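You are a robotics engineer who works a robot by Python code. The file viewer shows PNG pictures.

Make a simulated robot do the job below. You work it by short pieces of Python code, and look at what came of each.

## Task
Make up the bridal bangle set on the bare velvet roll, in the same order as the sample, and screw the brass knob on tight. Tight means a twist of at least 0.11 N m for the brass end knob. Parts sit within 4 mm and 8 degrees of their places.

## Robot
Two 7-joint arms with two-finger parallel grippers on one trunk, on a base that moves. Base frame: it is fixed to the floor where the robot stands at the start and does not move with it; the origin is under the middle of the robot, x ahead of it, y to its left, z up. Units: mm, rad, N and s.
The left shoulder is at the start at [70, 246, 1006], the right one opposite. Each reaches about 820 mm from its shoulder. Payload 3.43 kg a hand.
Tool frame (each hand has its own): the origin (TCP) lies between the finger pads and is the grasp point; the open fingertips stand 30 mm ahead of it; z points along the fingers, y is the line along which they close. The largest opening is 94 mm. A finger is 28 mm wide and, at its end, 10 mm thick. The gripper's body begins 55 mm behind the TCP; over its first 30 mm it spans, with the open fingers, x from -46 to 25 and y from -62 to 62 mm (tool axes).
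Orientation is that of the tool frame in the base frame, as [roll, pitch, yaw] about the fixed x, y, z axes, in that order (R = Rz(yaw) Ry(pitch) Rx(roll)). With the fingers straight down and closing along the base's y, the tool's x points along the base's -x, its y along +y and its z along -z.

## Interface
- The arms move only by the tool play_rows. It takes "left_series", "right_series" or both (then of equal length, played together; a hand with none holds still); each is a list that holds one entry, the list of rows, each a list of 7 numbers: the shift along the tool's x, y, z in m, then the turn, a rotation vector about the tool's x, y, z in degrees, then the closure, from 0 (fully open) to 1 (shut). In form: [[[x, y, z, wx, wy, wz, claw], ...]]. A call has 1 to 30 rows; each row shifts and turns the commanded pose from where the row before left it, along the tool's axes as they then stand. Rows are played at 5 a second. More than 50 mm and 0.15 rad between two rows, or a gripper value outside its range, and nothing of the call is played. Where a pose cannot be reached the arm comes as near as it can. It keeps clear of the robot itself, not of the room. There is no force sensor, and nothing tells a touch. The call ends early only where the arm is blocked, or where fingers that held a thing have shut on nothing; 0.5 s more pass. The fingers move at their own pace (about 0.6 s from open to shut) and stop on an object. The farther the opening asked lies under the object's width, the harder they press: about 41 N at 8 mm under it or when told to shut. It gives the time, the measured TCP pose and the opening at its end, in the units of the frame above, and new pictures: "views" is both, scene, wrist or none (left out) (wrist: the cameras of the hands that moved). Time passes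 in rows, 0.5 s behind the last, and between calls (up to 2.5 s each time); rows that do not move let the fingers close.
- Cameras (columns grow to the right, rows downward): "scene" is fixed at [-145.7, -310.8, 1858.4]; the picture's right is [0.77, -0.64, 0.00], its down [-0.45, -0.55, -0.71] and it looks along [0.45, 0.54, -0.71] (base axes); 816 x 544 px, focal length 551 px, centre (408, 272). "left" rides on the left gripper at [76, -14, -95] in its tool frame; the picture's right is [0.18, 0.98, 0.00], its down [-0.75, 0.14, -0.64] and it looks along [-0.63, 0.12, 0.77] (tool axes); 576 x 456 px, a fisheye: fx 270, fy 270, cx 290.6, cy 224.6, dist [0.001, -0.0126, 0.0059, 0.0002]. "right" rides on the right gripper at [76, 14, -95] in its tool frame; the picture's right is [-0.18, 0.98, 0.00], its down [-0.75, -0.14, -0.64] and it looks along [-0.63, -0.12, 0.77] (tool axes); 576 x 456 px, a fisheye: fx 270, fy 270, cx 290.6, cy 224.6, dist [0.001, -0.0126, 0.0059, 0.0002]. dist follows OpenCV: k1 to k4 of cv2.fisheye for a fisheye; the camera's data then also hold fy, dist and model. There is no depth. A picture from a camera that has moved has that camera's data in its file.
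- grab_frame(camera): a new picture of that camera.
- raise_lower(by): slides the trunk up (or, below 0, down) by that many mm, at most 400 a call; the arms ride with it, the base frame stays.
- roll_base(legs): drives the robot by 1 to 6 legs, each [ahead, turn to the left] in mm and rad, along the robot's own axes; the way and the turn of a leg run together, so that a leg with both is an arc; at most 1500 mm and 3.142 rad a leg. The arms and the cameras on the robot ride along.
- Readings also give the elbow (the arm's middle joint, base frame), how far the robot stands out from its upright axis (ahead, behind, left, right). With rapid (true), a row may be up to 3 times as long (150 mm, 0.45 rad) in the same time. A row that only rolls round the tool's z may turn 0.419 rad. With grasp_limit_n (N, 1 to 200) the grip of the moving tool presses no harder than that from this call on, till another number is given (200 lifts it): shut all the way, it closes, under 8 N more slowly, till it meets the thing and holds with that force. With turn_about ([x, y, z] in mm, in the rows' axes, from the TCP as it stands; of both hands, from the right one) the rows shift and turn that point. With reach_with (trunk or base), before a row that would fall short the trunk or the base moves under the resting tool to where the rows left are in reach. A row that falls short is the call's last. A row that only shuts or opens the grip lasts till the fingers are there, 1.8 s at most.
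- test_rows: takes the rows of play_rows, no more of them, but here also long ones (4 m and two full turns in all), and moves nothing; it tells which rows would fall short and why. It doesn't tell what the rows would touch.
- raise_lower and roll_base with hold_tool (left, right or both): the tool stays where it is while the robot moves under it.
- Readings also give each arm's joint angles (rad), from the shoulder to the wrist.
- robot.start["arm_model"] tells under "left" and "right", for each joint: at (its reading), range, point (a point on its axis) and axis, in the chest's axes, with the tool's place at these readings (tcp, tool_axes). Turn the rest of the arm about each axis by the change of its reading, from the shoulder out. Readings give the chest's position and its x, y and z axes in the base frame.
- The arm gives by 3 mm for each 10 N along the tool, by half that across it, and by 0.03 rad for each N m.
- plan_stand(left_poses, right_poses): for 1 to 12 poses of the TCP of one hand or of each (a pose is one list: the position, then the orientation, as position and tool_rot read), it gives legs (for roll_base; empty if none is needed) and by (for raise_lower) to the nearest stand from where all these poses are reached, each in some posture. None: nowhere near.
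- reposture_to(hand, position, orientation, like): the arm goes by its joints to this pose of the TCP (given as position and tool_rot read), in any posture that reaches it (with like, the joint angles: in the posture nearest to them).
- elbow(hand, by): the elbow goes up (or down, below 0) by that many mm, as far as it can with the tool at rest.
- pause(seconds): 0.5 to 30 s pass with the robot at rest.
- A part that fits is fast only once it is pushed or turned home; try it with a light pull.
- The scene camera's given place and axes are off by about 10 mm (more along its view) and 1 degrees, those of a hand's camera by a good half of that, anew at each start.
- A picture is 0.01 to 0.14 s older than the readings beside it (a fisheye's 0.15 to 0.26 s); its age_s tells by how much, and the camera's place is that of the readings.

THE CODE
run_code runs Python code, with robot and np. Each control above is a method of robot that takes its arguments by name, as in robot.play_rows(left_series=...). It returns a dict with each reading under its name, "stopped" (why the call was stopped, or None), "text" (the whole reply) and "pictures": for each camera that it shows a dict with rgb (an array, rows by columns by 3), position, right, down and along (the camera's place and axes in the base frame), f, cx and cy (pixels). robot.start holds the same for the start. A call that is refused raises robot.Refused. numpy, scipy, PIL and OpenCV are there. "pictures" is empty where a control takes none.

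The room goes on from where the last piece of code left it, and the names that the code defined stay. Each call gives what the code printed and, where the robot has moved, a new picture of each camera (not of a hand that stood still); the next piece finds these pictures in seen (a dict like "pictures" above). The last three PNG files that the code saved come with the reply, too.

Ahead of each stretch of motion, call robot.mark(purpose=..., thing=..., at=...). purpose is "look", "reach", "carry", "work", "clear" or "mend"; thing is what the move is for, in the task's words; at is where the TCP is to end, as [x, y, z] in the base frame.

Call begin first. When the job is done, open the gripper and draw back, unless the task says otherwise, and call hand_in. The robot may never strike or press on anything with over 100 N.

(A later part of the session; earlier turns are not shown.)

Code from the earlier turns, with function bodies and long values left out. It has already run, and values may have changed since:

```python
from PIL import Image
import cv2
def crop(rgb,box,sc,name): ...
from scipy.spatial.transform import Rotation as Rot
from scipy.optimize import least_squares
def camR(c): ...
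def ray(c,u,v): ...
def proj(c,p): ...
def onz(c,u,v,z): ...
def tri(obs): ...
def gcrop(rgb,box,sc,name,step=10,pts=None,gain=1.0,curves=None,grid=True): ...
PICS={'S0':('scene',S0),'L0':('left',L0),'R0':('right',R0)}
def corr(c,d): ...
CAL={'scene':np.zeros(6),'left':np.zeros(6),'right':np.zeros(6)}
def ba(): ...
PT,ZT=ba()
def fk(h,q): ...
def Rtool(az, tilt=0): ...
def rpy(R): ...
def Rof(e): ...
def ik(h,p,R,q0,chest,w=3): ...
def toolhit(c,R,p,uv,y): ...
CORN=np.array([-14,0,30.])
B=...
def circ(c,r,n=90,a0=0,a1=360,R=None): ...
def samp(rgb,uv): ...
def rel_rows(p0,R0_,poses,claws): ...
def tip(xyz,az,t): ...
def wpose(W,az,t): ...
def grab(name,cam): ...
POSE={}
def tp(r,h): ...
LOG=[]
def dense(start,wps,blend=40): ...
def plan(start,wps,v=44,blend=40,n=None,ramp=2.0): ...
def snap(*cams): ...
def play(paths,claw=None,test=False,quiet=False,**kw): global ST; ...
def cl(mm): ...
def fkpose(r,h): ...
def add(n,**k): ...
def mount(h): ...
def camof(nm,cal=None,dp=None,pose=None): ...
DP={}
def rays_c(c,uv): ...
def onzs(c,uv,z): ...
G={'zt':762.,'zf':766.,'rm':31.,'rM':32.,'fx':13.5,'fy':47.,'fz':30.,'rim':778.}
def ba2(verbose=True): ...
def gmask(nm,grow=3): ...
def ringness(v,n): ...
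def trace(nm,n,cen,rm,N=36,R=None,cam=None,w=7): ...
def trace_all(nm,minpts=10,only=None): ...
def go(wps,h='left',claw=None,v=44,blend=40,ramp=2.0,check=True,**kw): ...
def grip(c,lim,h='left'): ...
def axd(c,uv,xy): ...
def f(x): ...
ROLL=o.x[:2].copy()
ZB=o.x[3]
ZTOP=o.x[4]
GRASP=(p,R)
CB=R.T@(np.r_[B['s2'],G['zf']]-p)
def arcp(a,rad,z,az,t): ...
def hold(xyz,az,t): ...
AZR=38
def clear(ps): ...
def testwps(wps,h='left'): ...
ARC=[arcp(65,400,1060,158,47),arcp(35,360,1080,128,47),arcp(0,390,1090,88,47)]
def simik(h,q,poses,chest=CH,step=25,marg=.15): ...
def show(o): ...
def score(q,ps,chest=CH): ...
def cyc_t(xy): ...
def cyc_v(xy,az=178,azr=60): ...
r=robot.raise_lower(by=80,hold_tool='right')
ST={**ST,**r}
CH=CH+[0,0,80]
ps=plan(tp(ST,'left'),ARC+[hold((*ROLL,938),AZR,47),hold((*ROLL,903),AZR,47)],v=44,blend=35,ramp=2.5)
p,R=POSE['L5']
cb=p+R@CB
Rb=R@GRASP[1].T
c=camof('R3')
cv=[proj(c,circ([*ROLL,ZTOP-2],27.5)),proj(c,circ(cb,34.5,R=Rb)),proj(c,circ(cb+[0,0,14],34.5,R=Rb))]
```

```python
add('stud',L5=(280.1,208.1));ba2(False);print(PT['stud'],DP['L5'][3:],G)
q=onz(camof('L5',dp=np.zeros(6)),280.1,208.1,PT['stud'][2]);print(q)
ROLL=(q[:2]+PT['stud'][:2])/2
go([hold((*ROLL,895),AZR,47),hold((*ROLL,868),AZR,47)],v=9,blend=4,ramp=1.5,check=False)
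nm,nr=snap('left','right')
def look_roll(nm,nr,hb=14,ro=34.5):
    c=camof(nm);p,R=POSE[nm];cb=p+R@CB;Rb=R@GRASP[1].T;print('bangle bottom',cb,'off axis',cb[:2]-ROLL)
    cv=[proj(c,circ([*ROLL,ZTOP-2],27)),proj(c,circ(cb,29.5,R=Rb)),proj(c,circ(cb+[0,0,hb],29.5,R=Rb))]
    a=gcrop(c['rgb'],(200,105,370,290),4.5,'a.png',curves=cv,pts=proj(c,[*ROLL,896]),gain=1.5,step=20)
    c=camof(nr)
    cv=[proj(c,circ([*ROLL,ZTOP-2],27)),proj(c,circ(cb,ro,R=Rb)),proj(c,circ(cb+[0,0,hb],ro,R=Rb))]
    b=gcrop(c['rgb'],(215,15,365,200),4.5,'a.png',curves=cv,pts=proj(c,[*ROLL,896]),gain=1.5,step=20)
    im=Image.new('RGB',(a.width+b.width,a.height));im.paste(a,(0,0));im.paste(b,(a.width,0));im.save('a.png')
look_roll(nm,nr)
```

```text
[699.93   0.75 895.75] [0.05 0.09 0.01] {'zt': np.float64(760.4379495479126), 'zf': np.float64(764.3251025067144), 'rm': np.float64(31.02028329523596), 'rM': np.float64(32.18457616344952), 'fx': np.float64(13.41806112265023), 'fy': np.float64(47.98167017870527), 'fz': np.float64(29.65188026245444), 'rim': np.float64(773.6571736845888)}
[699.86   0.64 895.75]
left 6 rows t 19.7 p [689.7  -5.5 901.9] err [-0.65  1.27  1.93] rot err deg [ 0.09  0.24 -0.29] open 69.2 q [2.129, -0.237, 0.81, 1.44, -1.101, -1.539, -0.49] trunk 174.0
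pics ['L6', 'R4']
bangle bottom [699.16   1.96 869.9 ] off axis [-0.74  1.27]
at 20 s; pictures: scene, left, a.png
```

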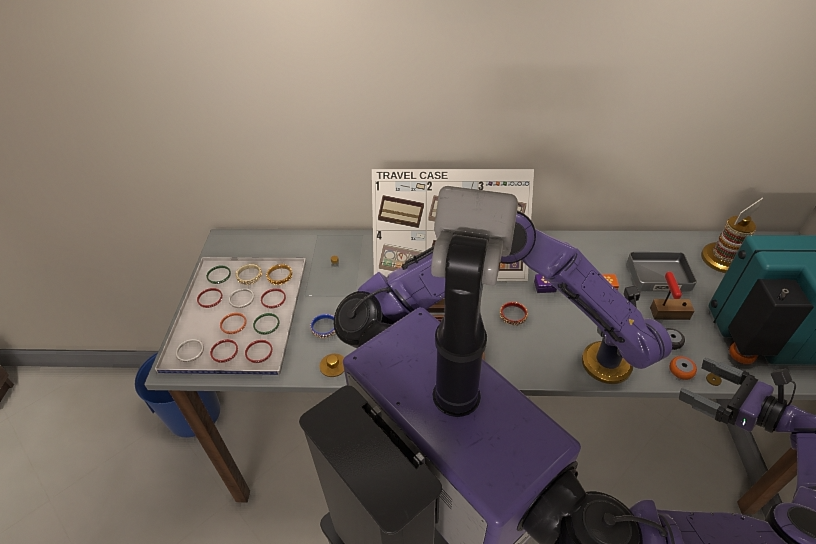

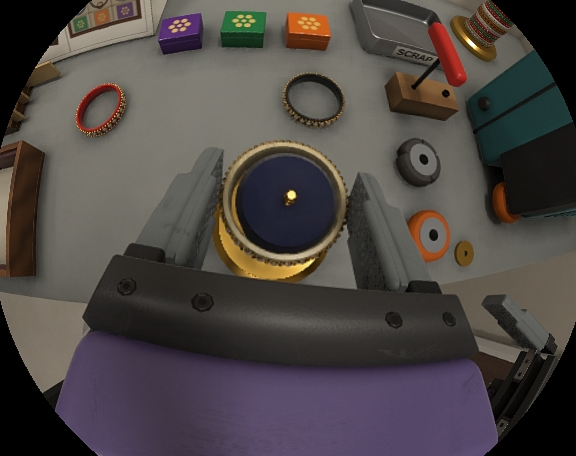

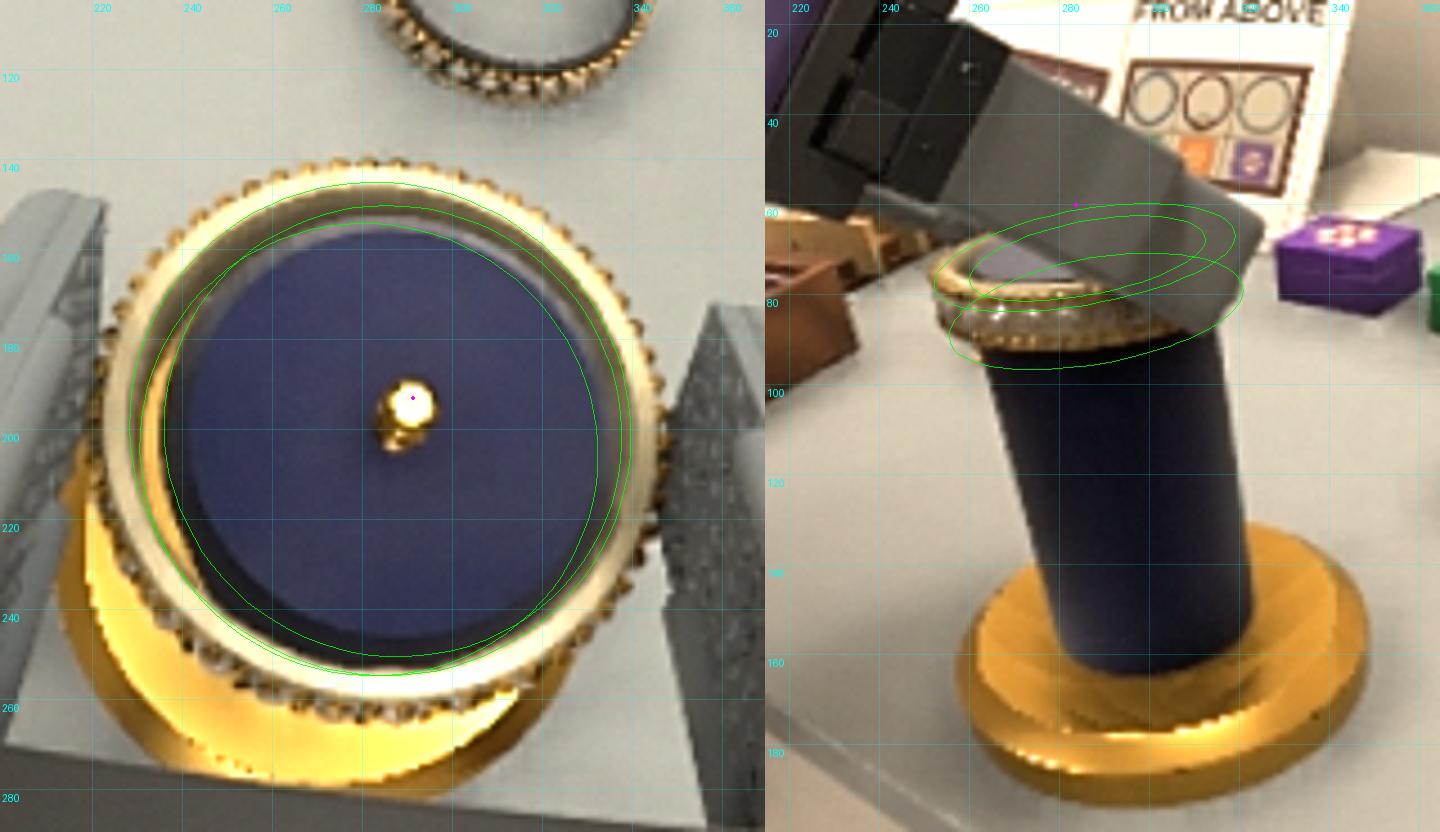

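```python
for r_ in LOG:
    a,A,_,_=fk('left',r_['left_joint angles']);p,R=tp(r_,'left')
    print(r_['time'],p,p-a,np.degrees(Rot.from_matrix(R@A.T).as_rotvec()),r_['chest position'],r_['chest axes'][2])
for nm_,uv in(('L5',(280.1,208.1)),('L6',(291,194.6))):
    c=camof(nm_,dp=np.zeros(6));print(nm_,onz(c,*uv,895.75),PICS[nm_][1]['age_s'],PICS[nm_][1]['position']-(POSE[nm_][0]+POSE[nm_][1]@mount('left')[0]))
g=robot.grab_frame(camera='left');print({k:v for k,v in g.items() if k!='pictures'})
gcrop(g['pictures']['left']['rgb'],(205,130,365,280),8,'a.png',gain=1.8,grid=False)
gcrop(PICS['R4'][1]['rgb'],(240,50,335,110),13,'b.png',gain=1.6,grid=False)
```

```text
5.6 [ 29.4 753.7 889.9] [ 132.73    0.25 1005.27] [-0.07  0.04  0.01] [134.0, 1.0, 1006.9] [0.0001, 0.0002, 1.0]
7.3 [ 33.5 754.6 815.6] [ 132.79   -0.62 1006.47] [-0.09 -0.05  0.09] [134.0, 1.0, 1006.8] [0.0002, 0.0002, 1.0]
8.1 [ 31.2 754.9 796.8] [ 132.29   -0.33 1006.66] [ 0.09 -0.03 -0.01] [134.1, 1.0, 1006.8] [0.0002, 0.0002, 1.0]
9.5 [ 31.6 754.8 796.2] [ 132.22   -0.44 1005.85] [-0.08 -0.02  0.12] [134.0, 0.9, 1006.8] [0.0001, 0.0001, 1.0]
18.3 [691.6  -5.9 937.6] [ 132.58    0.63 1085.88] [-0.07  0.08 -0.01] [133.5, -0.3, 1086.6] [0.0002, -0.0003, 1.0]
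19.7 [689.7  -5.5 901.9] [ 132.33   -0.05 1086.21] [ 0.1   0.06 -0.02] [133.5, -0.6, 1086.4] [0.0002, -0.0006, 1.0]
L5 [699.87   0.64 895.75] 0.233 [-0.47 -1.51 -1.2 ]
L6 [699.28   0.26 895.75] 0.206 [-0.09 -0.6  -1.12]
{'stopped': None, 'text': 'taken', 'taken': ''}
at 20 s; pictures: a.png, b.png
```

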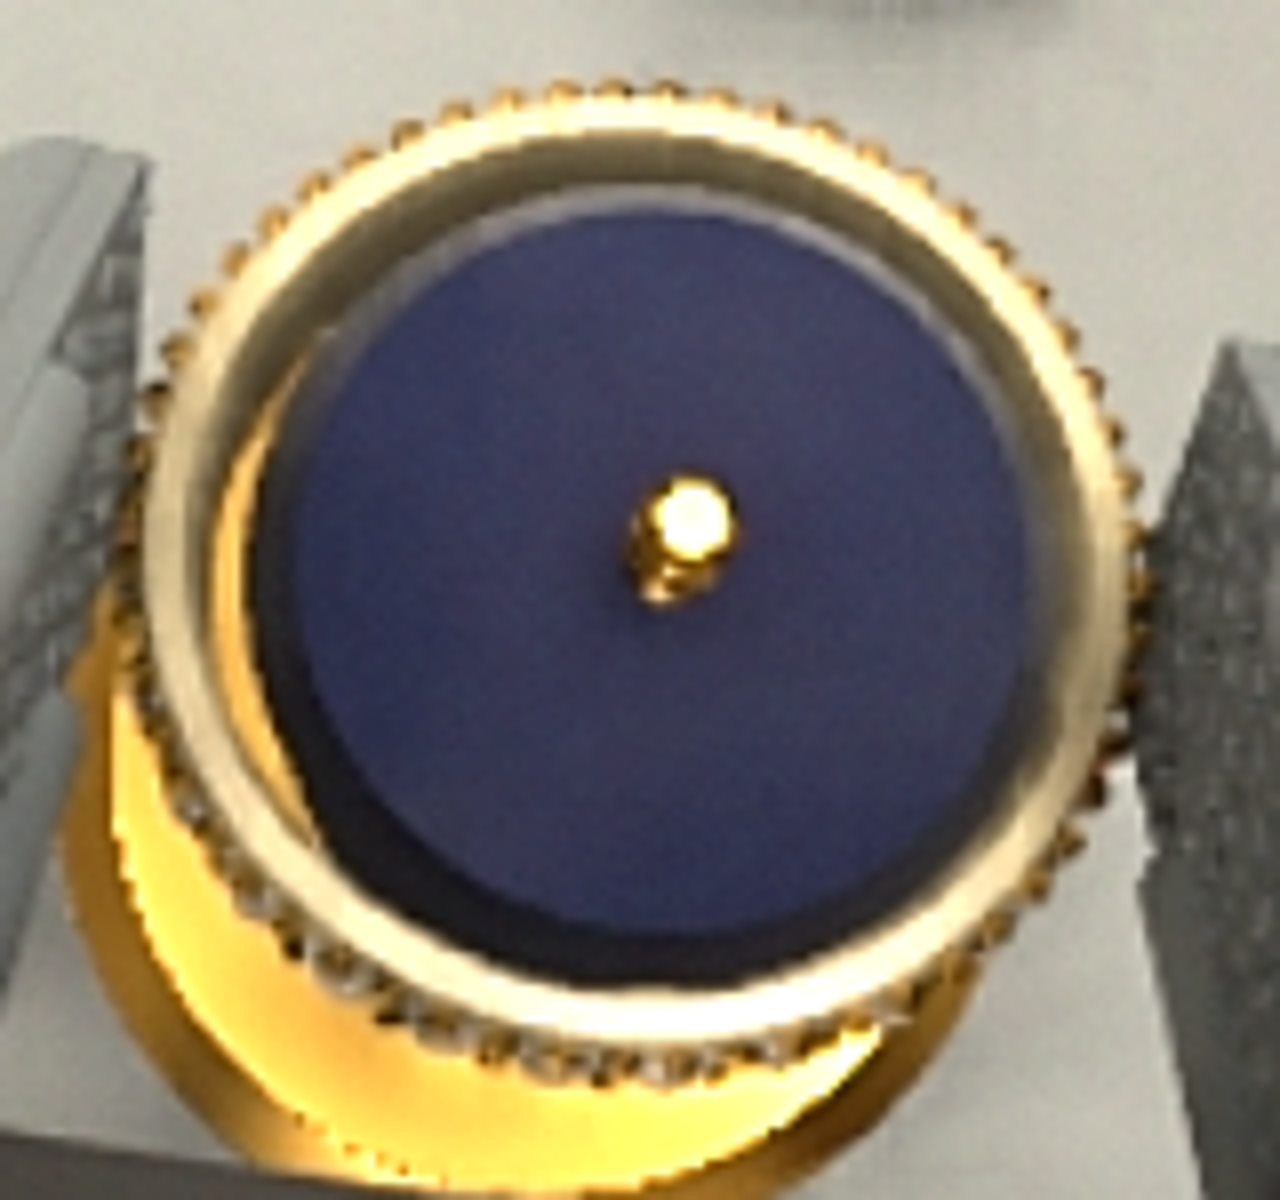

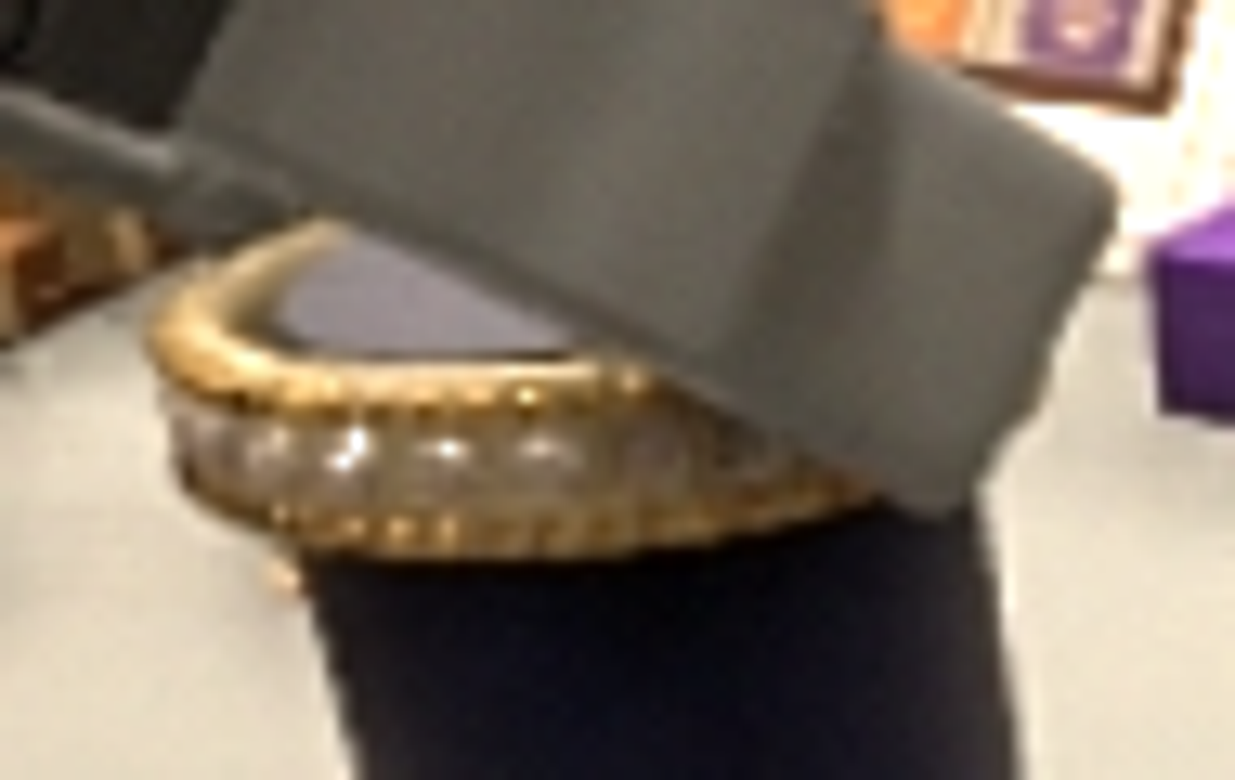

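```python
def rest():
    global ST
    r=robot.pause(seconds=0.5);ST={**ST,**r};LOG.append(ST);stat()
def stat():
    a,A,_,_=fk('left',ST['left_joint angles']);p,R=tp(ST,'left');print('t',ST['time'],p,'fk',a+CH,ST['chest position'],ST['chest axes'][2])
rest()
c=camof('L6');off=onz(c,284.8,199.7,884.5)-onz(c,287.5,201.2,885);print('off',off)
p,R=tp(ST,'left')
d=np.r_[-off[:2],0]
go([(p+d+[0,0,-4],R),(p+d+[0,0,-45],R)],v=10,blend=2,ramp=1.5,check=False);stat()
nm,nr=snap('left','right');look_roll(nm,nr)
```

```text
t 20.2 [689.8  -6.4 901.2] fk [689.35  -6.28 901.14] [133.7, -0.5, 1086.4] [0.0004, -0.0006, 1.0]
off [-0.35  1.55 -0.5 ]
left 6 rows t 21.8 p [691.5  -7.3 856.6] err [1.35 0.65 0.4 ] rot err deg [-0.    0.07  0.04] open 69.0 q [1.995, -0.251, 0.798, 1.393, -1.196, -1.552, -0.433] trunk 174.0
t 21.8 [691.5  -7.3 856.6] fk [689.82  -7.76 856.24] [132.2, -0.8, 1086.5] [0.0002, -0.0002, 1.0]
pics ['L7', 'R5']
bangle bottom [700.9    0.18 824.59] off axis [ 1.01 -0.51]
at 22 s; pictures: scene, left, a.png
```

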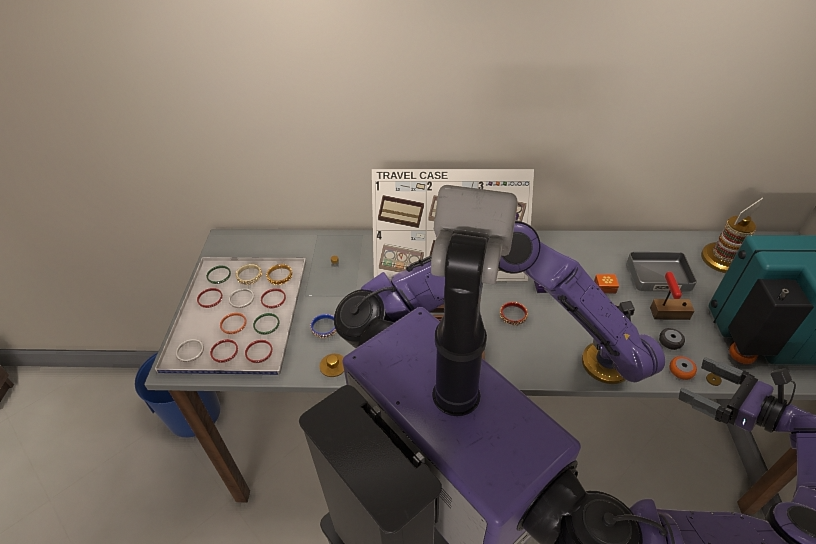

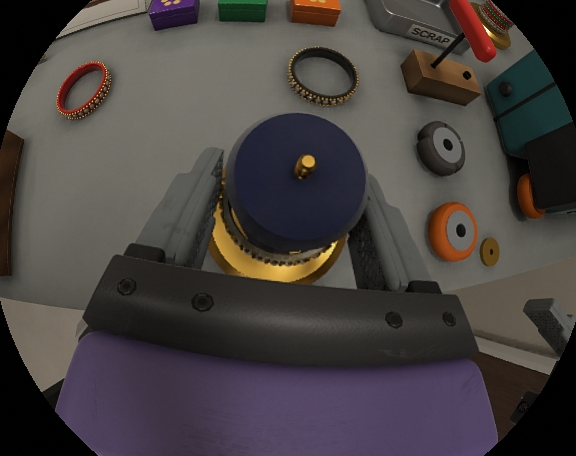

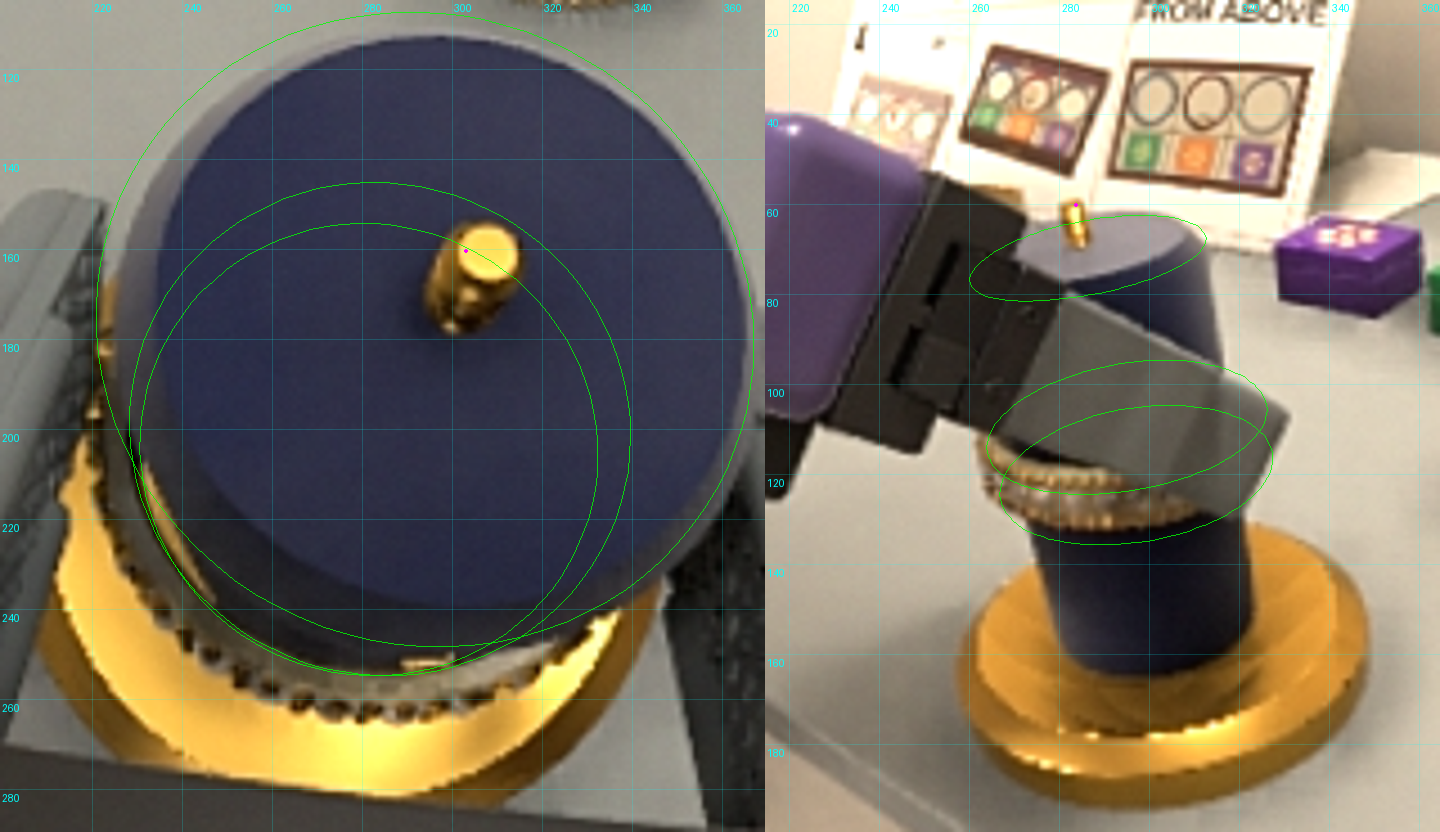

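```python
def fkp(r_):
    a,A,_,_=fk('left',r_['left_joint angles']);return a+CH,A
for nm_,uv,r_ in(('L5',(280.1,208.1),LOG[-4]),('L6',(291,194.6),LOG[-3]),('L6',(291,194.6),LOG[-2]),('L7',(308,160.6),LOG[-1])):
    print(nm_,onz(camof(nm_,pose=tp(r_,'left')),*uv,895.75),onz(camof(nm_,pose=fkp(r_)),*uv,895.75),onz(corr(PICS[nm_][1],CAL['left']),*uv,895.75))
gcrop(PICS['L7'][1]['rgb'],(205,100,385,290),6.5,'a.png',gain=2.2)
gcrop(PICS['R5'][1]['rgb'],(250,90,340,150),14,'b.png',gain=1.8,step=5)
```

```text
L5 [699.87   0.64 895.75] [700.    -0.13 895.75] [699.14  -0.72 895.75]
L6 [699.28   0.26 895.75] [699.55   0.11 895.75] [699.1   -0.43 895.75]
L6 [699.19  -0.68 895.75] [698.75  -0.58 895.75] [699.1   -0.43 895.75]
L7 [701.11  -0.37 895.75] [699.29  -0.93 895.75] [700.69   0.6  895.75]
at 22 s; pictures: a.png, b.png
```

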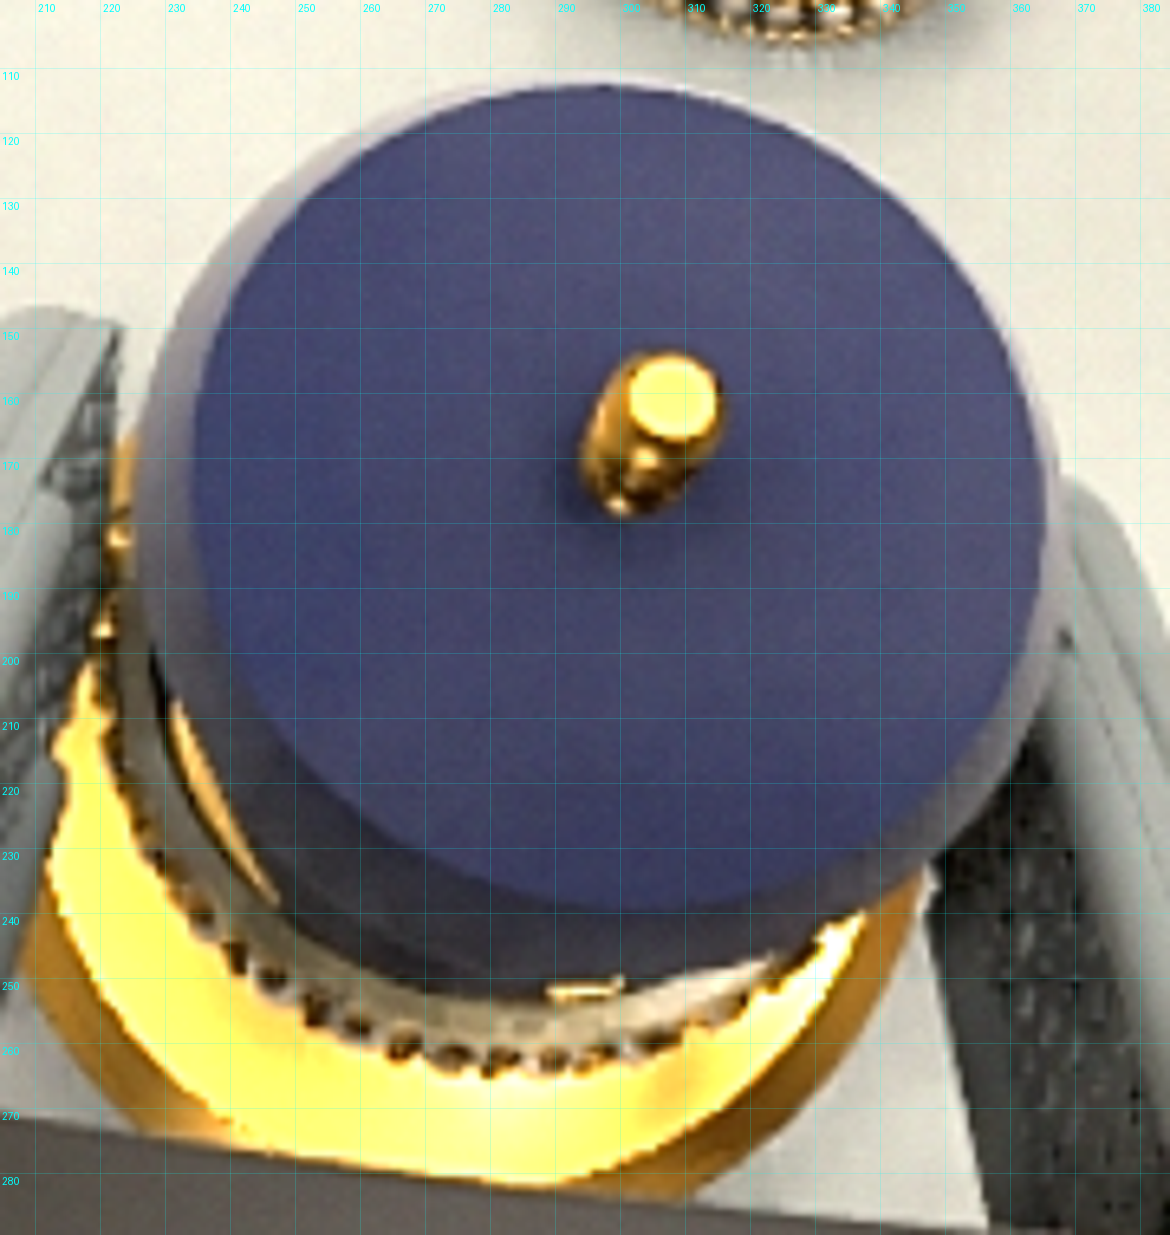

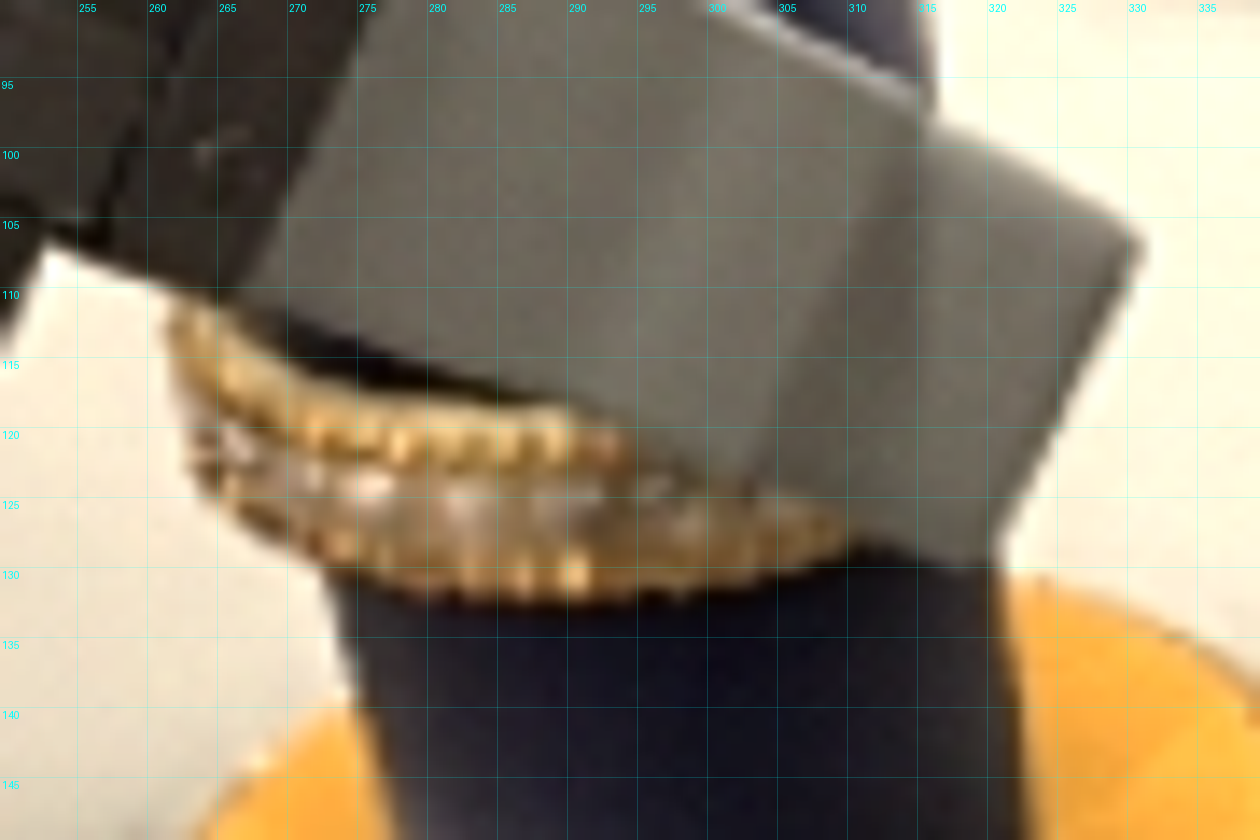

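```python
_tp=tp
def tp(r_,h):
    p,R=np.array(r_[h+'_position'],float),Rof(r_[h+'_tool_rot'])
    if h=='left':
        a,A=fkp(r_);a=a+[0,0,174-r_['trunk travel left (down, up)'][1]]
        return .7*a+.3*p,Rot.from_matrix([A,R]).mean().as_matrix()
    return p,R
POSE['L7']=tp(ST,'left');POSE['L6']=tp(LOG[-2],'left');POSE['L5']=tp(LOG[-4],'left')
RP=(np.mean([l['right_position'] for l in LOG[-4:]],0),Rot.from_euler('xyz',[l['right_tool_rot'] for l in LOG[-4:]]).mean().as_matrix())
for k in('R3','R4','R5'):POSE[k]=RP
def circ_res(c,uv,cen,Rb,r_):
    q=proj(c,circ(cen,r_,361,R=Rb));uv=np.array(uv,float);out=[]
    for u in uv:
        i=np.linalg.norm(q[:-1]-u,axis=1).argmin();t=q[i+1]-q[i-1 if i else -2];t/=np.linalg.norm(t);out.append((u-q[i])@[t[1],-t[0]])
    return np.array(out)
cL=camof('L7',dp=np.zeros(6));cR=camof('R5')
# roll top from L7
tpts=[(234,178),(240,148.5),(260,123.5),(296,112.5),(330,121),(355,145),(365.5,180),(358,210),(335,233),(303,239.7),(270,230),(245,207)]
o=least_squares(lambda x:circ_res(cL,tpts,[x[0],x[1],885],np.eye(3),x[2]),[700,0,24]);print('roll flat',o.x,o.fun)
rc=o.x[:2]
def f(x):
    Rb=Rot.from_rotvec([x[3],x[4],0]).as_matrix();top=x[:3]+Rb@[0,0,14]
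    return np.r_[circ_res(cR,[(264,125),(272,130),(280,132),(288,132.5),(296,132),(304,130.8),(310,128.5)],x[:3],Rb,35.2),circ_res(cR,[(270,115.3),(275,117.3),(282,118.3),(288,118.5)],top,Rb,29.5),
      circ_res(cL,[(227.5,200),(230,216),(237,231),(247,242),(262,250),(280,253.5),(300,252.5),(315,248.5)],top,Rb,29.5)]
o=least_squares(f,[700,0,826,0,0],x_scale=[1,1,1,.03,.03]);print(o.x[:3],np.degrees(o.x[3:]),o.fun)
p,R=tp(ST,'left');Rb=Rot.from_rotvec([*o.x[3:],0]).as_matrix();mid=o.x[:3]+Rb@[0,0,7];print('mid',mid,'in tool',R.T@(mid-p),'was',CB+GRASP[1].T@[0,0,7],'tilt about tool y',np.degrees(np.r_[o.x[3:],0]@R[:,1]))
print('stud in R5',proj(cR,[*rc,895.75]))
```

```text
roll flat [699.88  -1.17  23.89] [-0.71  0.35 -0.37 -0.13 -0.1   0.59  0.46 -0.24 -0.97  0.02  0.8   0.37]
[698.6   -0.8  827.49] [-3.13  2.75] [ 0.17  0.59  0.25  0.08 -0.01 -0.26  0.28  0.1  -0.2  -0.3  -0.49  0.51  0.04 -0.71 -0.94  0.09  1.24  0.73 -1.24]
mid [698.93  -0.42 834.47] in tool [-8.28 -0.33 23.15] was [-9.98  0.05 25.91] tilt about tool y -4.0929781764553805
stud in R5 [[283.47  60.87]]
at 22 s; pictures: none, as the robot has not moved
```

```python
MID=R.T@(mid-p);Rn=R@Rot.from_rotvec([0,np.radians(4),0]).as_matrix();print(Rn[:,2],(Rn@(CORN-MID)))
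tg=np.array([699.8,-.9]);zmid=ZB+1.0-(Rn@(CORN-MID))[2]
go([(np.r_[tg,mid[2]-8]-Rn@MID,Rn),(np.r_[tg,zmid]-Rn@MID,Rn)],v=12,blend=3,ramp=1.5,check=False);stat()
nm,nr=snap('left','right');look_roll(nm,nr)
```

```text
[ 0.61  0.48 -0.63] [ 1.52  0.81 -8.76]
left 7 rows t 23.5 p [690.6   -9.5  809.92] err [ 0.6  -0.48  2.4 ] rot err deg [ 0.18 -0.19  0.16] open 69.0 q [1.77, -0.237, 0.85, 1.306, -1.381, -1.716, -0.314] trunk 174.0
t 23.5 [690.6   -9.5  809.92] fk [691.08  -9.71 810.14] [131.2, 1.0, 1084.9] [-0.0008, 0.0002, 1.0]
pics ['L8', 'R6']
bangle bottom [701.85  -0.55 778.9 ] off axis [ 1.95 -1.24]
at 24 s; pictures: scene, left, a.png
```

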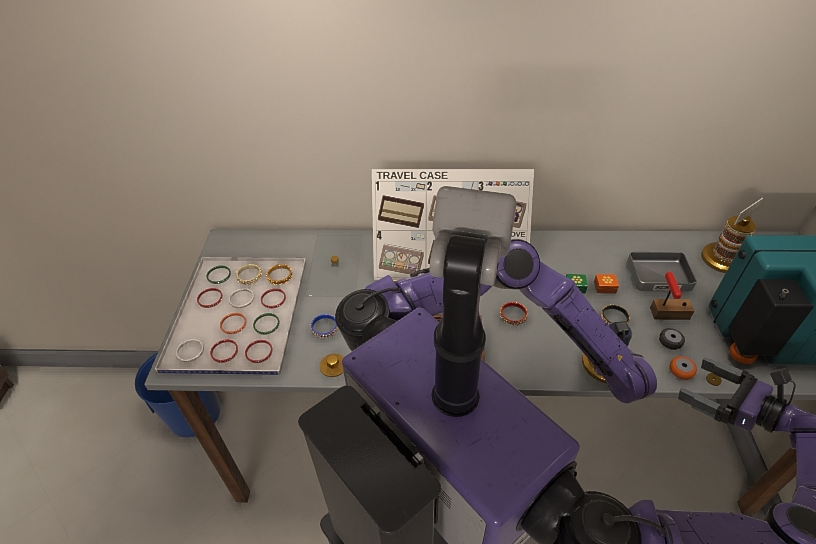

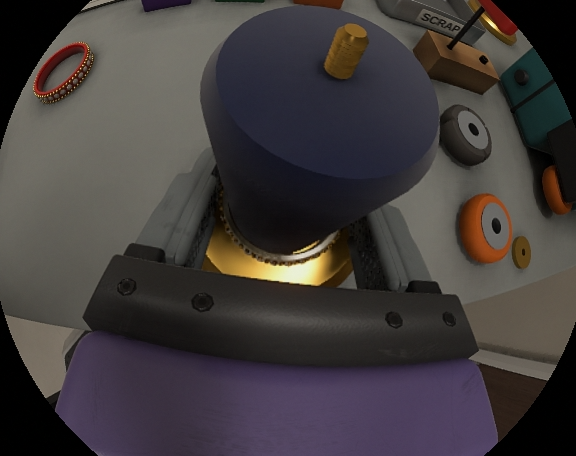

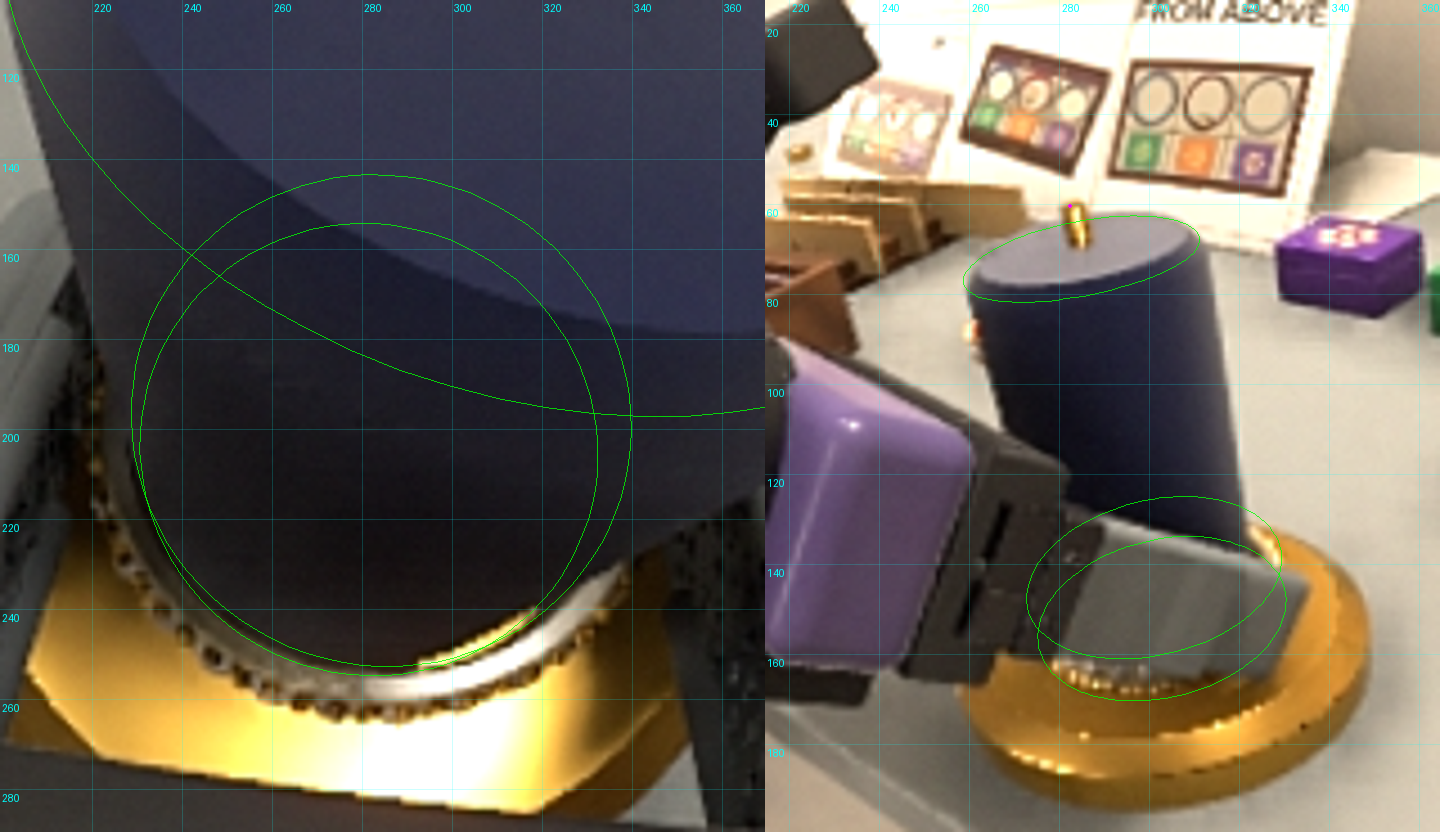

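```python
rest();print(ST['left_joint angles'],ST['right_position'])
nm,nr=snap('left','right')
gcrop(PICS[nr][1]['rgb'],(150,0,370,215),5.5,'b.png',gain=1.5,grid=False)
a=PICS['R3'][1]['rgb'].astype(np.float32).mean(2);
for k in('R4','R5','R6',nr):
    b=PICS[k][1]['rgb'].astype(np.float32).mean(2)
    print(k,cv2.phaseCorrelate(a[60:210,350:550].copy(),b[60:210,350:550].copy(),cv2.createHanningWindow((200,150),cv2.CV_32F)))
```

```text
t 24.0 [690.09  -9.96 809.47] fk [690.34 -10.33 809.54] [131.3, 0.9, 1084.8] [-0.0007, 0.0001, 1.0]
[1.768, -0.237, 0.852, 1.306, -1.381, -1.717, -0.314] [717.9, -195.9, 880.5]
pics ['L9', 'R7']
R4 ((0.007761297765142672, -0.6440954260364862), 0.9653257888793946)
R5 ((0.015343720210339029, -0.1135070116148853), 0.9683832410176595)
R6 ((0.10727158304382556, 0.06315330518317808), 0.9946958911895752)
R7 ((0.29711894402441885, 0.29981617394068394), 1.005708538309733)
at 24 s; pictures: scene, b.png
```

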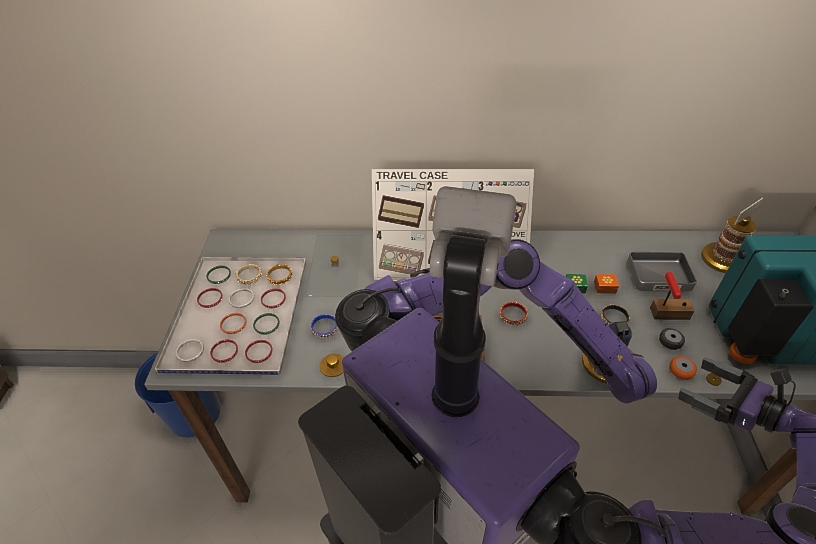

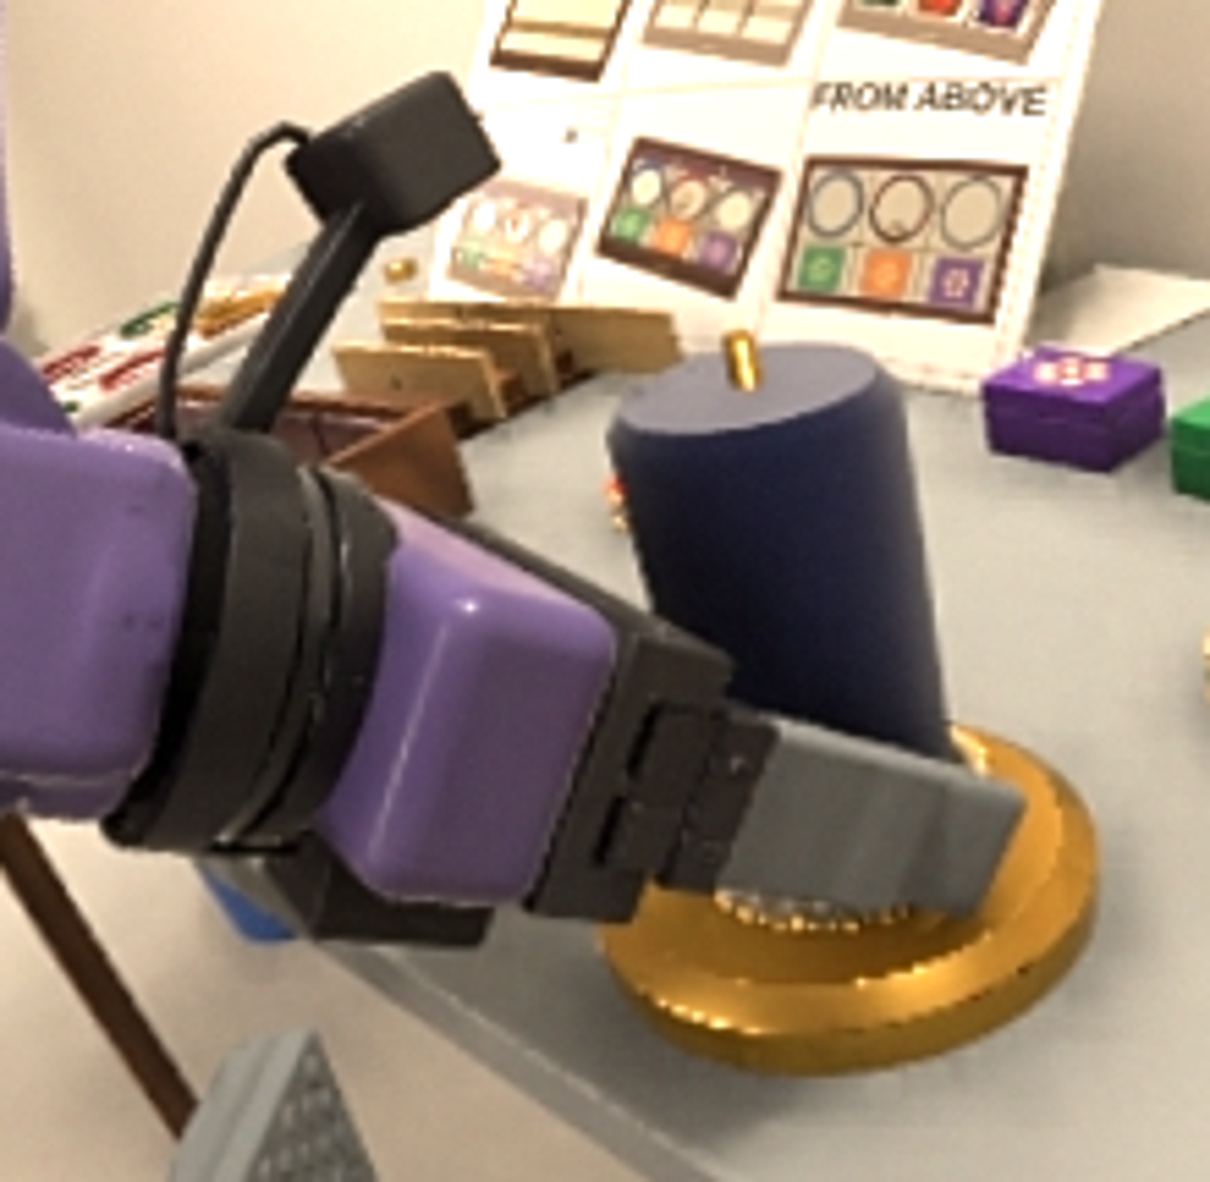

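```python
robot.mark(purpose='clear',thing='first stone bangle',at=tip((*ROLL,925),AZR,50)[0].tolist())
play({'left':[tp(ST,'left')]},claw={'left':cl(82)});stat()
ROLL=np.array([699.7,-.6])
BACK=[tip((620,300,885),80,52),tip((380,555,862),135,52)]
n='r3';wps=[tip((*ROLL,928),AZR,50)]+BACK+[tip((*B[n],840),178,47),tip((*B[n],782),178,47)]
ps=plan(tp(ST,'left'),wps,v=46,blend=30,ramp=2.5);print(len(ps),clear(ps));print(np.array([a+A@CORN for a,A in ps[:8]]))
if ST['left_opening']>78 and play({'left':ps},test=True):
    robot.mark(purpose='reach',thing='red bangle',at=tip((*B[n],765.5),178,47)[0].tolist())
    play({'left':ps});stat();nm,nr=snap('left','right')
    gcrop(PICS[nr][1]['rgb'],(230,40,370,205),6,'b.png',gain=1.5)
```

```text
left 1 rows t 24.6 p [691.33  -9.65 808.55] err [ 1.24  0.31 -0.92] rot err deg [-0.08 -0.14 -0.04] open 82.2 q [1.768, -0.237, 0.848, 1.306, -1.384, -1.712, -0.312] trunk 174.0
t 24.6 [691.33  -9.65 808.55] fk [691.    -9.54 808.74] [133.2, 0.0, 1085.0] [-0.0001, -0.0002, 1.0]
29 (60, 858)
[[702.57  -0.63 787.79]
 [702.02  -0.62 814.72]
 [701.1   -0.61 859.6 ]
 [700.07  -0.18 904.47]
 [690.93  33.74 923.13]
 [679.44  78.2  916.8 ]
 [667.82 122.54 910.49]
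 [656.09 166.76 904.17]]
29 rows: every row is in reach
left 29 rows t 30.9 p [ 33.34 631.96 808.77] err [-4.04 -0.19 -3.93] rot err deg [-0.16 -0.01 -0.12] open 82.2 q [2.555, 0.883, -1.41, 1.911, -0.679, -0.578, -0.588] trunk 174.0
t 30.9 [ 33.34 631.96 808.77] fk [ 33.45 632.16 808.76] [133.2, -0.1, 1086.6] [0.0, 0.0, 1.0]
pics ['L10', 'R8']
at 31 s; pictures: scene, left, b.png
```

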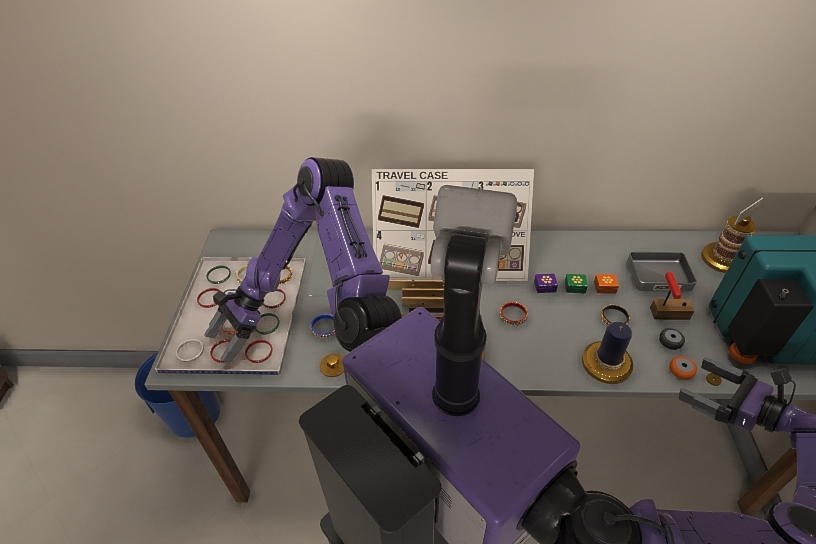

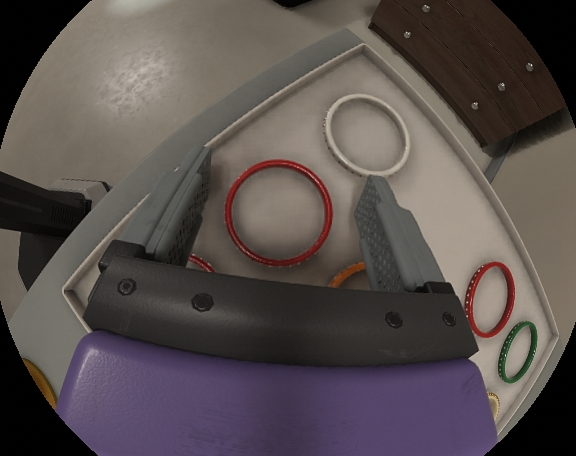

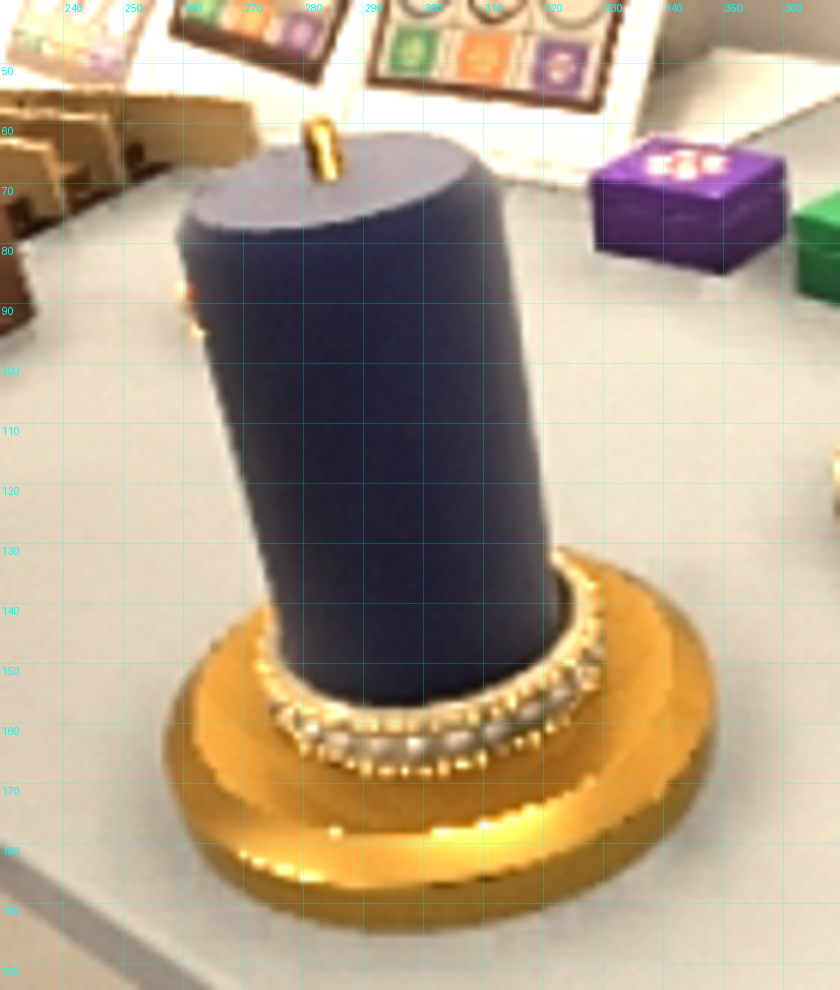

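```python
def H(pR):
    T_=np.eye(4);T_[:3,3],T_[:3,:3]=pR;return T_
def uH(T_):return T_[:3,3].copy(),T_[:3,:3].copy()
rel=lambda a,b:np.linalg.inv(H(a))@H(b)
I4=np.eye(4);print([l['time'] for l in LOG])
pC,RC=_tp(LOG[6],'left')
ch2=[rel((np.array([31.7,754.8,876.1]),Rof([3.132,-0.824,3.115])),hold((699.79,1.2,903),38,47)),rel(_tp(LOG[4],'left'),hold((699.895,.695,868),38,47)),I4,
     rel((pC,RC),(pC+[.35,-1.55,-45],RC)),rel(tp(LOG[7],'left'),(np.r_[tg,zmid]-Rn@MID,Rn)),I4,I4,rel(tp(LOG[10],'left'),tip((*B['r3'],782),178,47))]
ch1=[rel(POSE['L1'],tip((19,756,860),178,47)),rel(_tp(LOG[0],'left'),tip((19.44,755.4,784),178,47)),rel(_tp(LOG[1],'left'),tip((19.35,754.72,766.5),178,47)),I4]
def fitchain(chain,logs,show=True,w=None):
    C=[];T_=I4
    for d in chain:T_=T_@d;C.append(T_)
    M=[tp(l,'left') for l in logs];T0=H(M[-1])@np.linalg.inv(C[-1]);w=np.ones(len(M)) if w is None else np.array(w)
    def cm(x):return [H((x[3:],Rot.from_rotvec(x[:3]).as_matrix()))@T0@c_ for c_ in C]
    def er(x):return np.array([np.r_[m[0]-c_[:3,3],np.degrees(Rot.from_matrix(m[1]@c_[:3,:3].T).as_rotvec())] for m,c_ in zip(M,cm(x))])
    o=least_squares(lambda x:(er(x)/[1,1,1,.25,.25,.25]*w[:,None]).ravel(),np.zeros(6),x_scale=[.001]*3+[1]*3)
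    if show:print(er(o.x))
    return cm(o.x)
fitchain(ch1,LOG[:4]);cm=fitchain(ch2,LOG[4:12])
print('from read start');T_=H((np.array([31.7,754.8,876.1]),Rof([3.132,-0.824,3.115])))
for d,l in zip(ch2,LOG[4:12]):
    T_=T_@d;m=tp(l,'left');print(m[0]-T_[:3,3],np.degrees(Rot.from_matrix(m[1]@T_[:3,:3].T).as_rotvec()))
```

```text
[5.6, 7.3, 8.1, 9.5, 18.3, 19.7, 20.2, 21.8, 23.5, 24.0, 24.6, 30.9]
[[-1.12 -0.08  0.24 -0.23  0.13 -0.  ]
 [ 0.32 -0.19  0.29 -0.17 -0.13 -0.03]
 [ 0.18  0.15 -0.25  0.19  0.06  0.01]
 [ 0.63  0.13 -0.28  0.2   0.05  0.03]]
[[ 0.59 -0.94 -1.63  0.01 -0.07  0.05]
 [ 0.14  0.78  0.07  0.01  0.18 -0.24]
 [-0.26  0.07 -0.67  0.04  0.2  -0.26]
 [ 0.06  0.36 -0.48  0.08  0.26 -0.22]
 [ 0.43 -0.05  1.92  0.26  0.07 -0.07]
 [-0.08 -0.51  1.48  0.26  0.16 -0.04]
 [ 1.16 -0.2   0.56  0.18  0.01 -0.08]
 [-2.03  0.49 -1.24  0.02  0.   -0.2 ]]
from read start
[ 1.37 -0.22  2.86] [-0.25 -0.09  0.18]
[0.94 1.34 4.56] [-0.24  0.15 -0.11]
[0.54 0.63 3.82] [-0.21  0.18 -0.13]
[0.89 0.71 4.02] [-0.17  0.24 -0.09]
[1.28 0.09 6.43] [0.   0.05 0.06]
[ 0.77 -0.37  5.98] [0.01 0.13 0.09]
[ 2.01 -0.06  5.06] [-0.08 -0.01  0.05]
[-2.64 -0.85  0.15] [-0.24 -0.02 -0.07]
at 31 s; pictures: none, as the robot has not moved
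```

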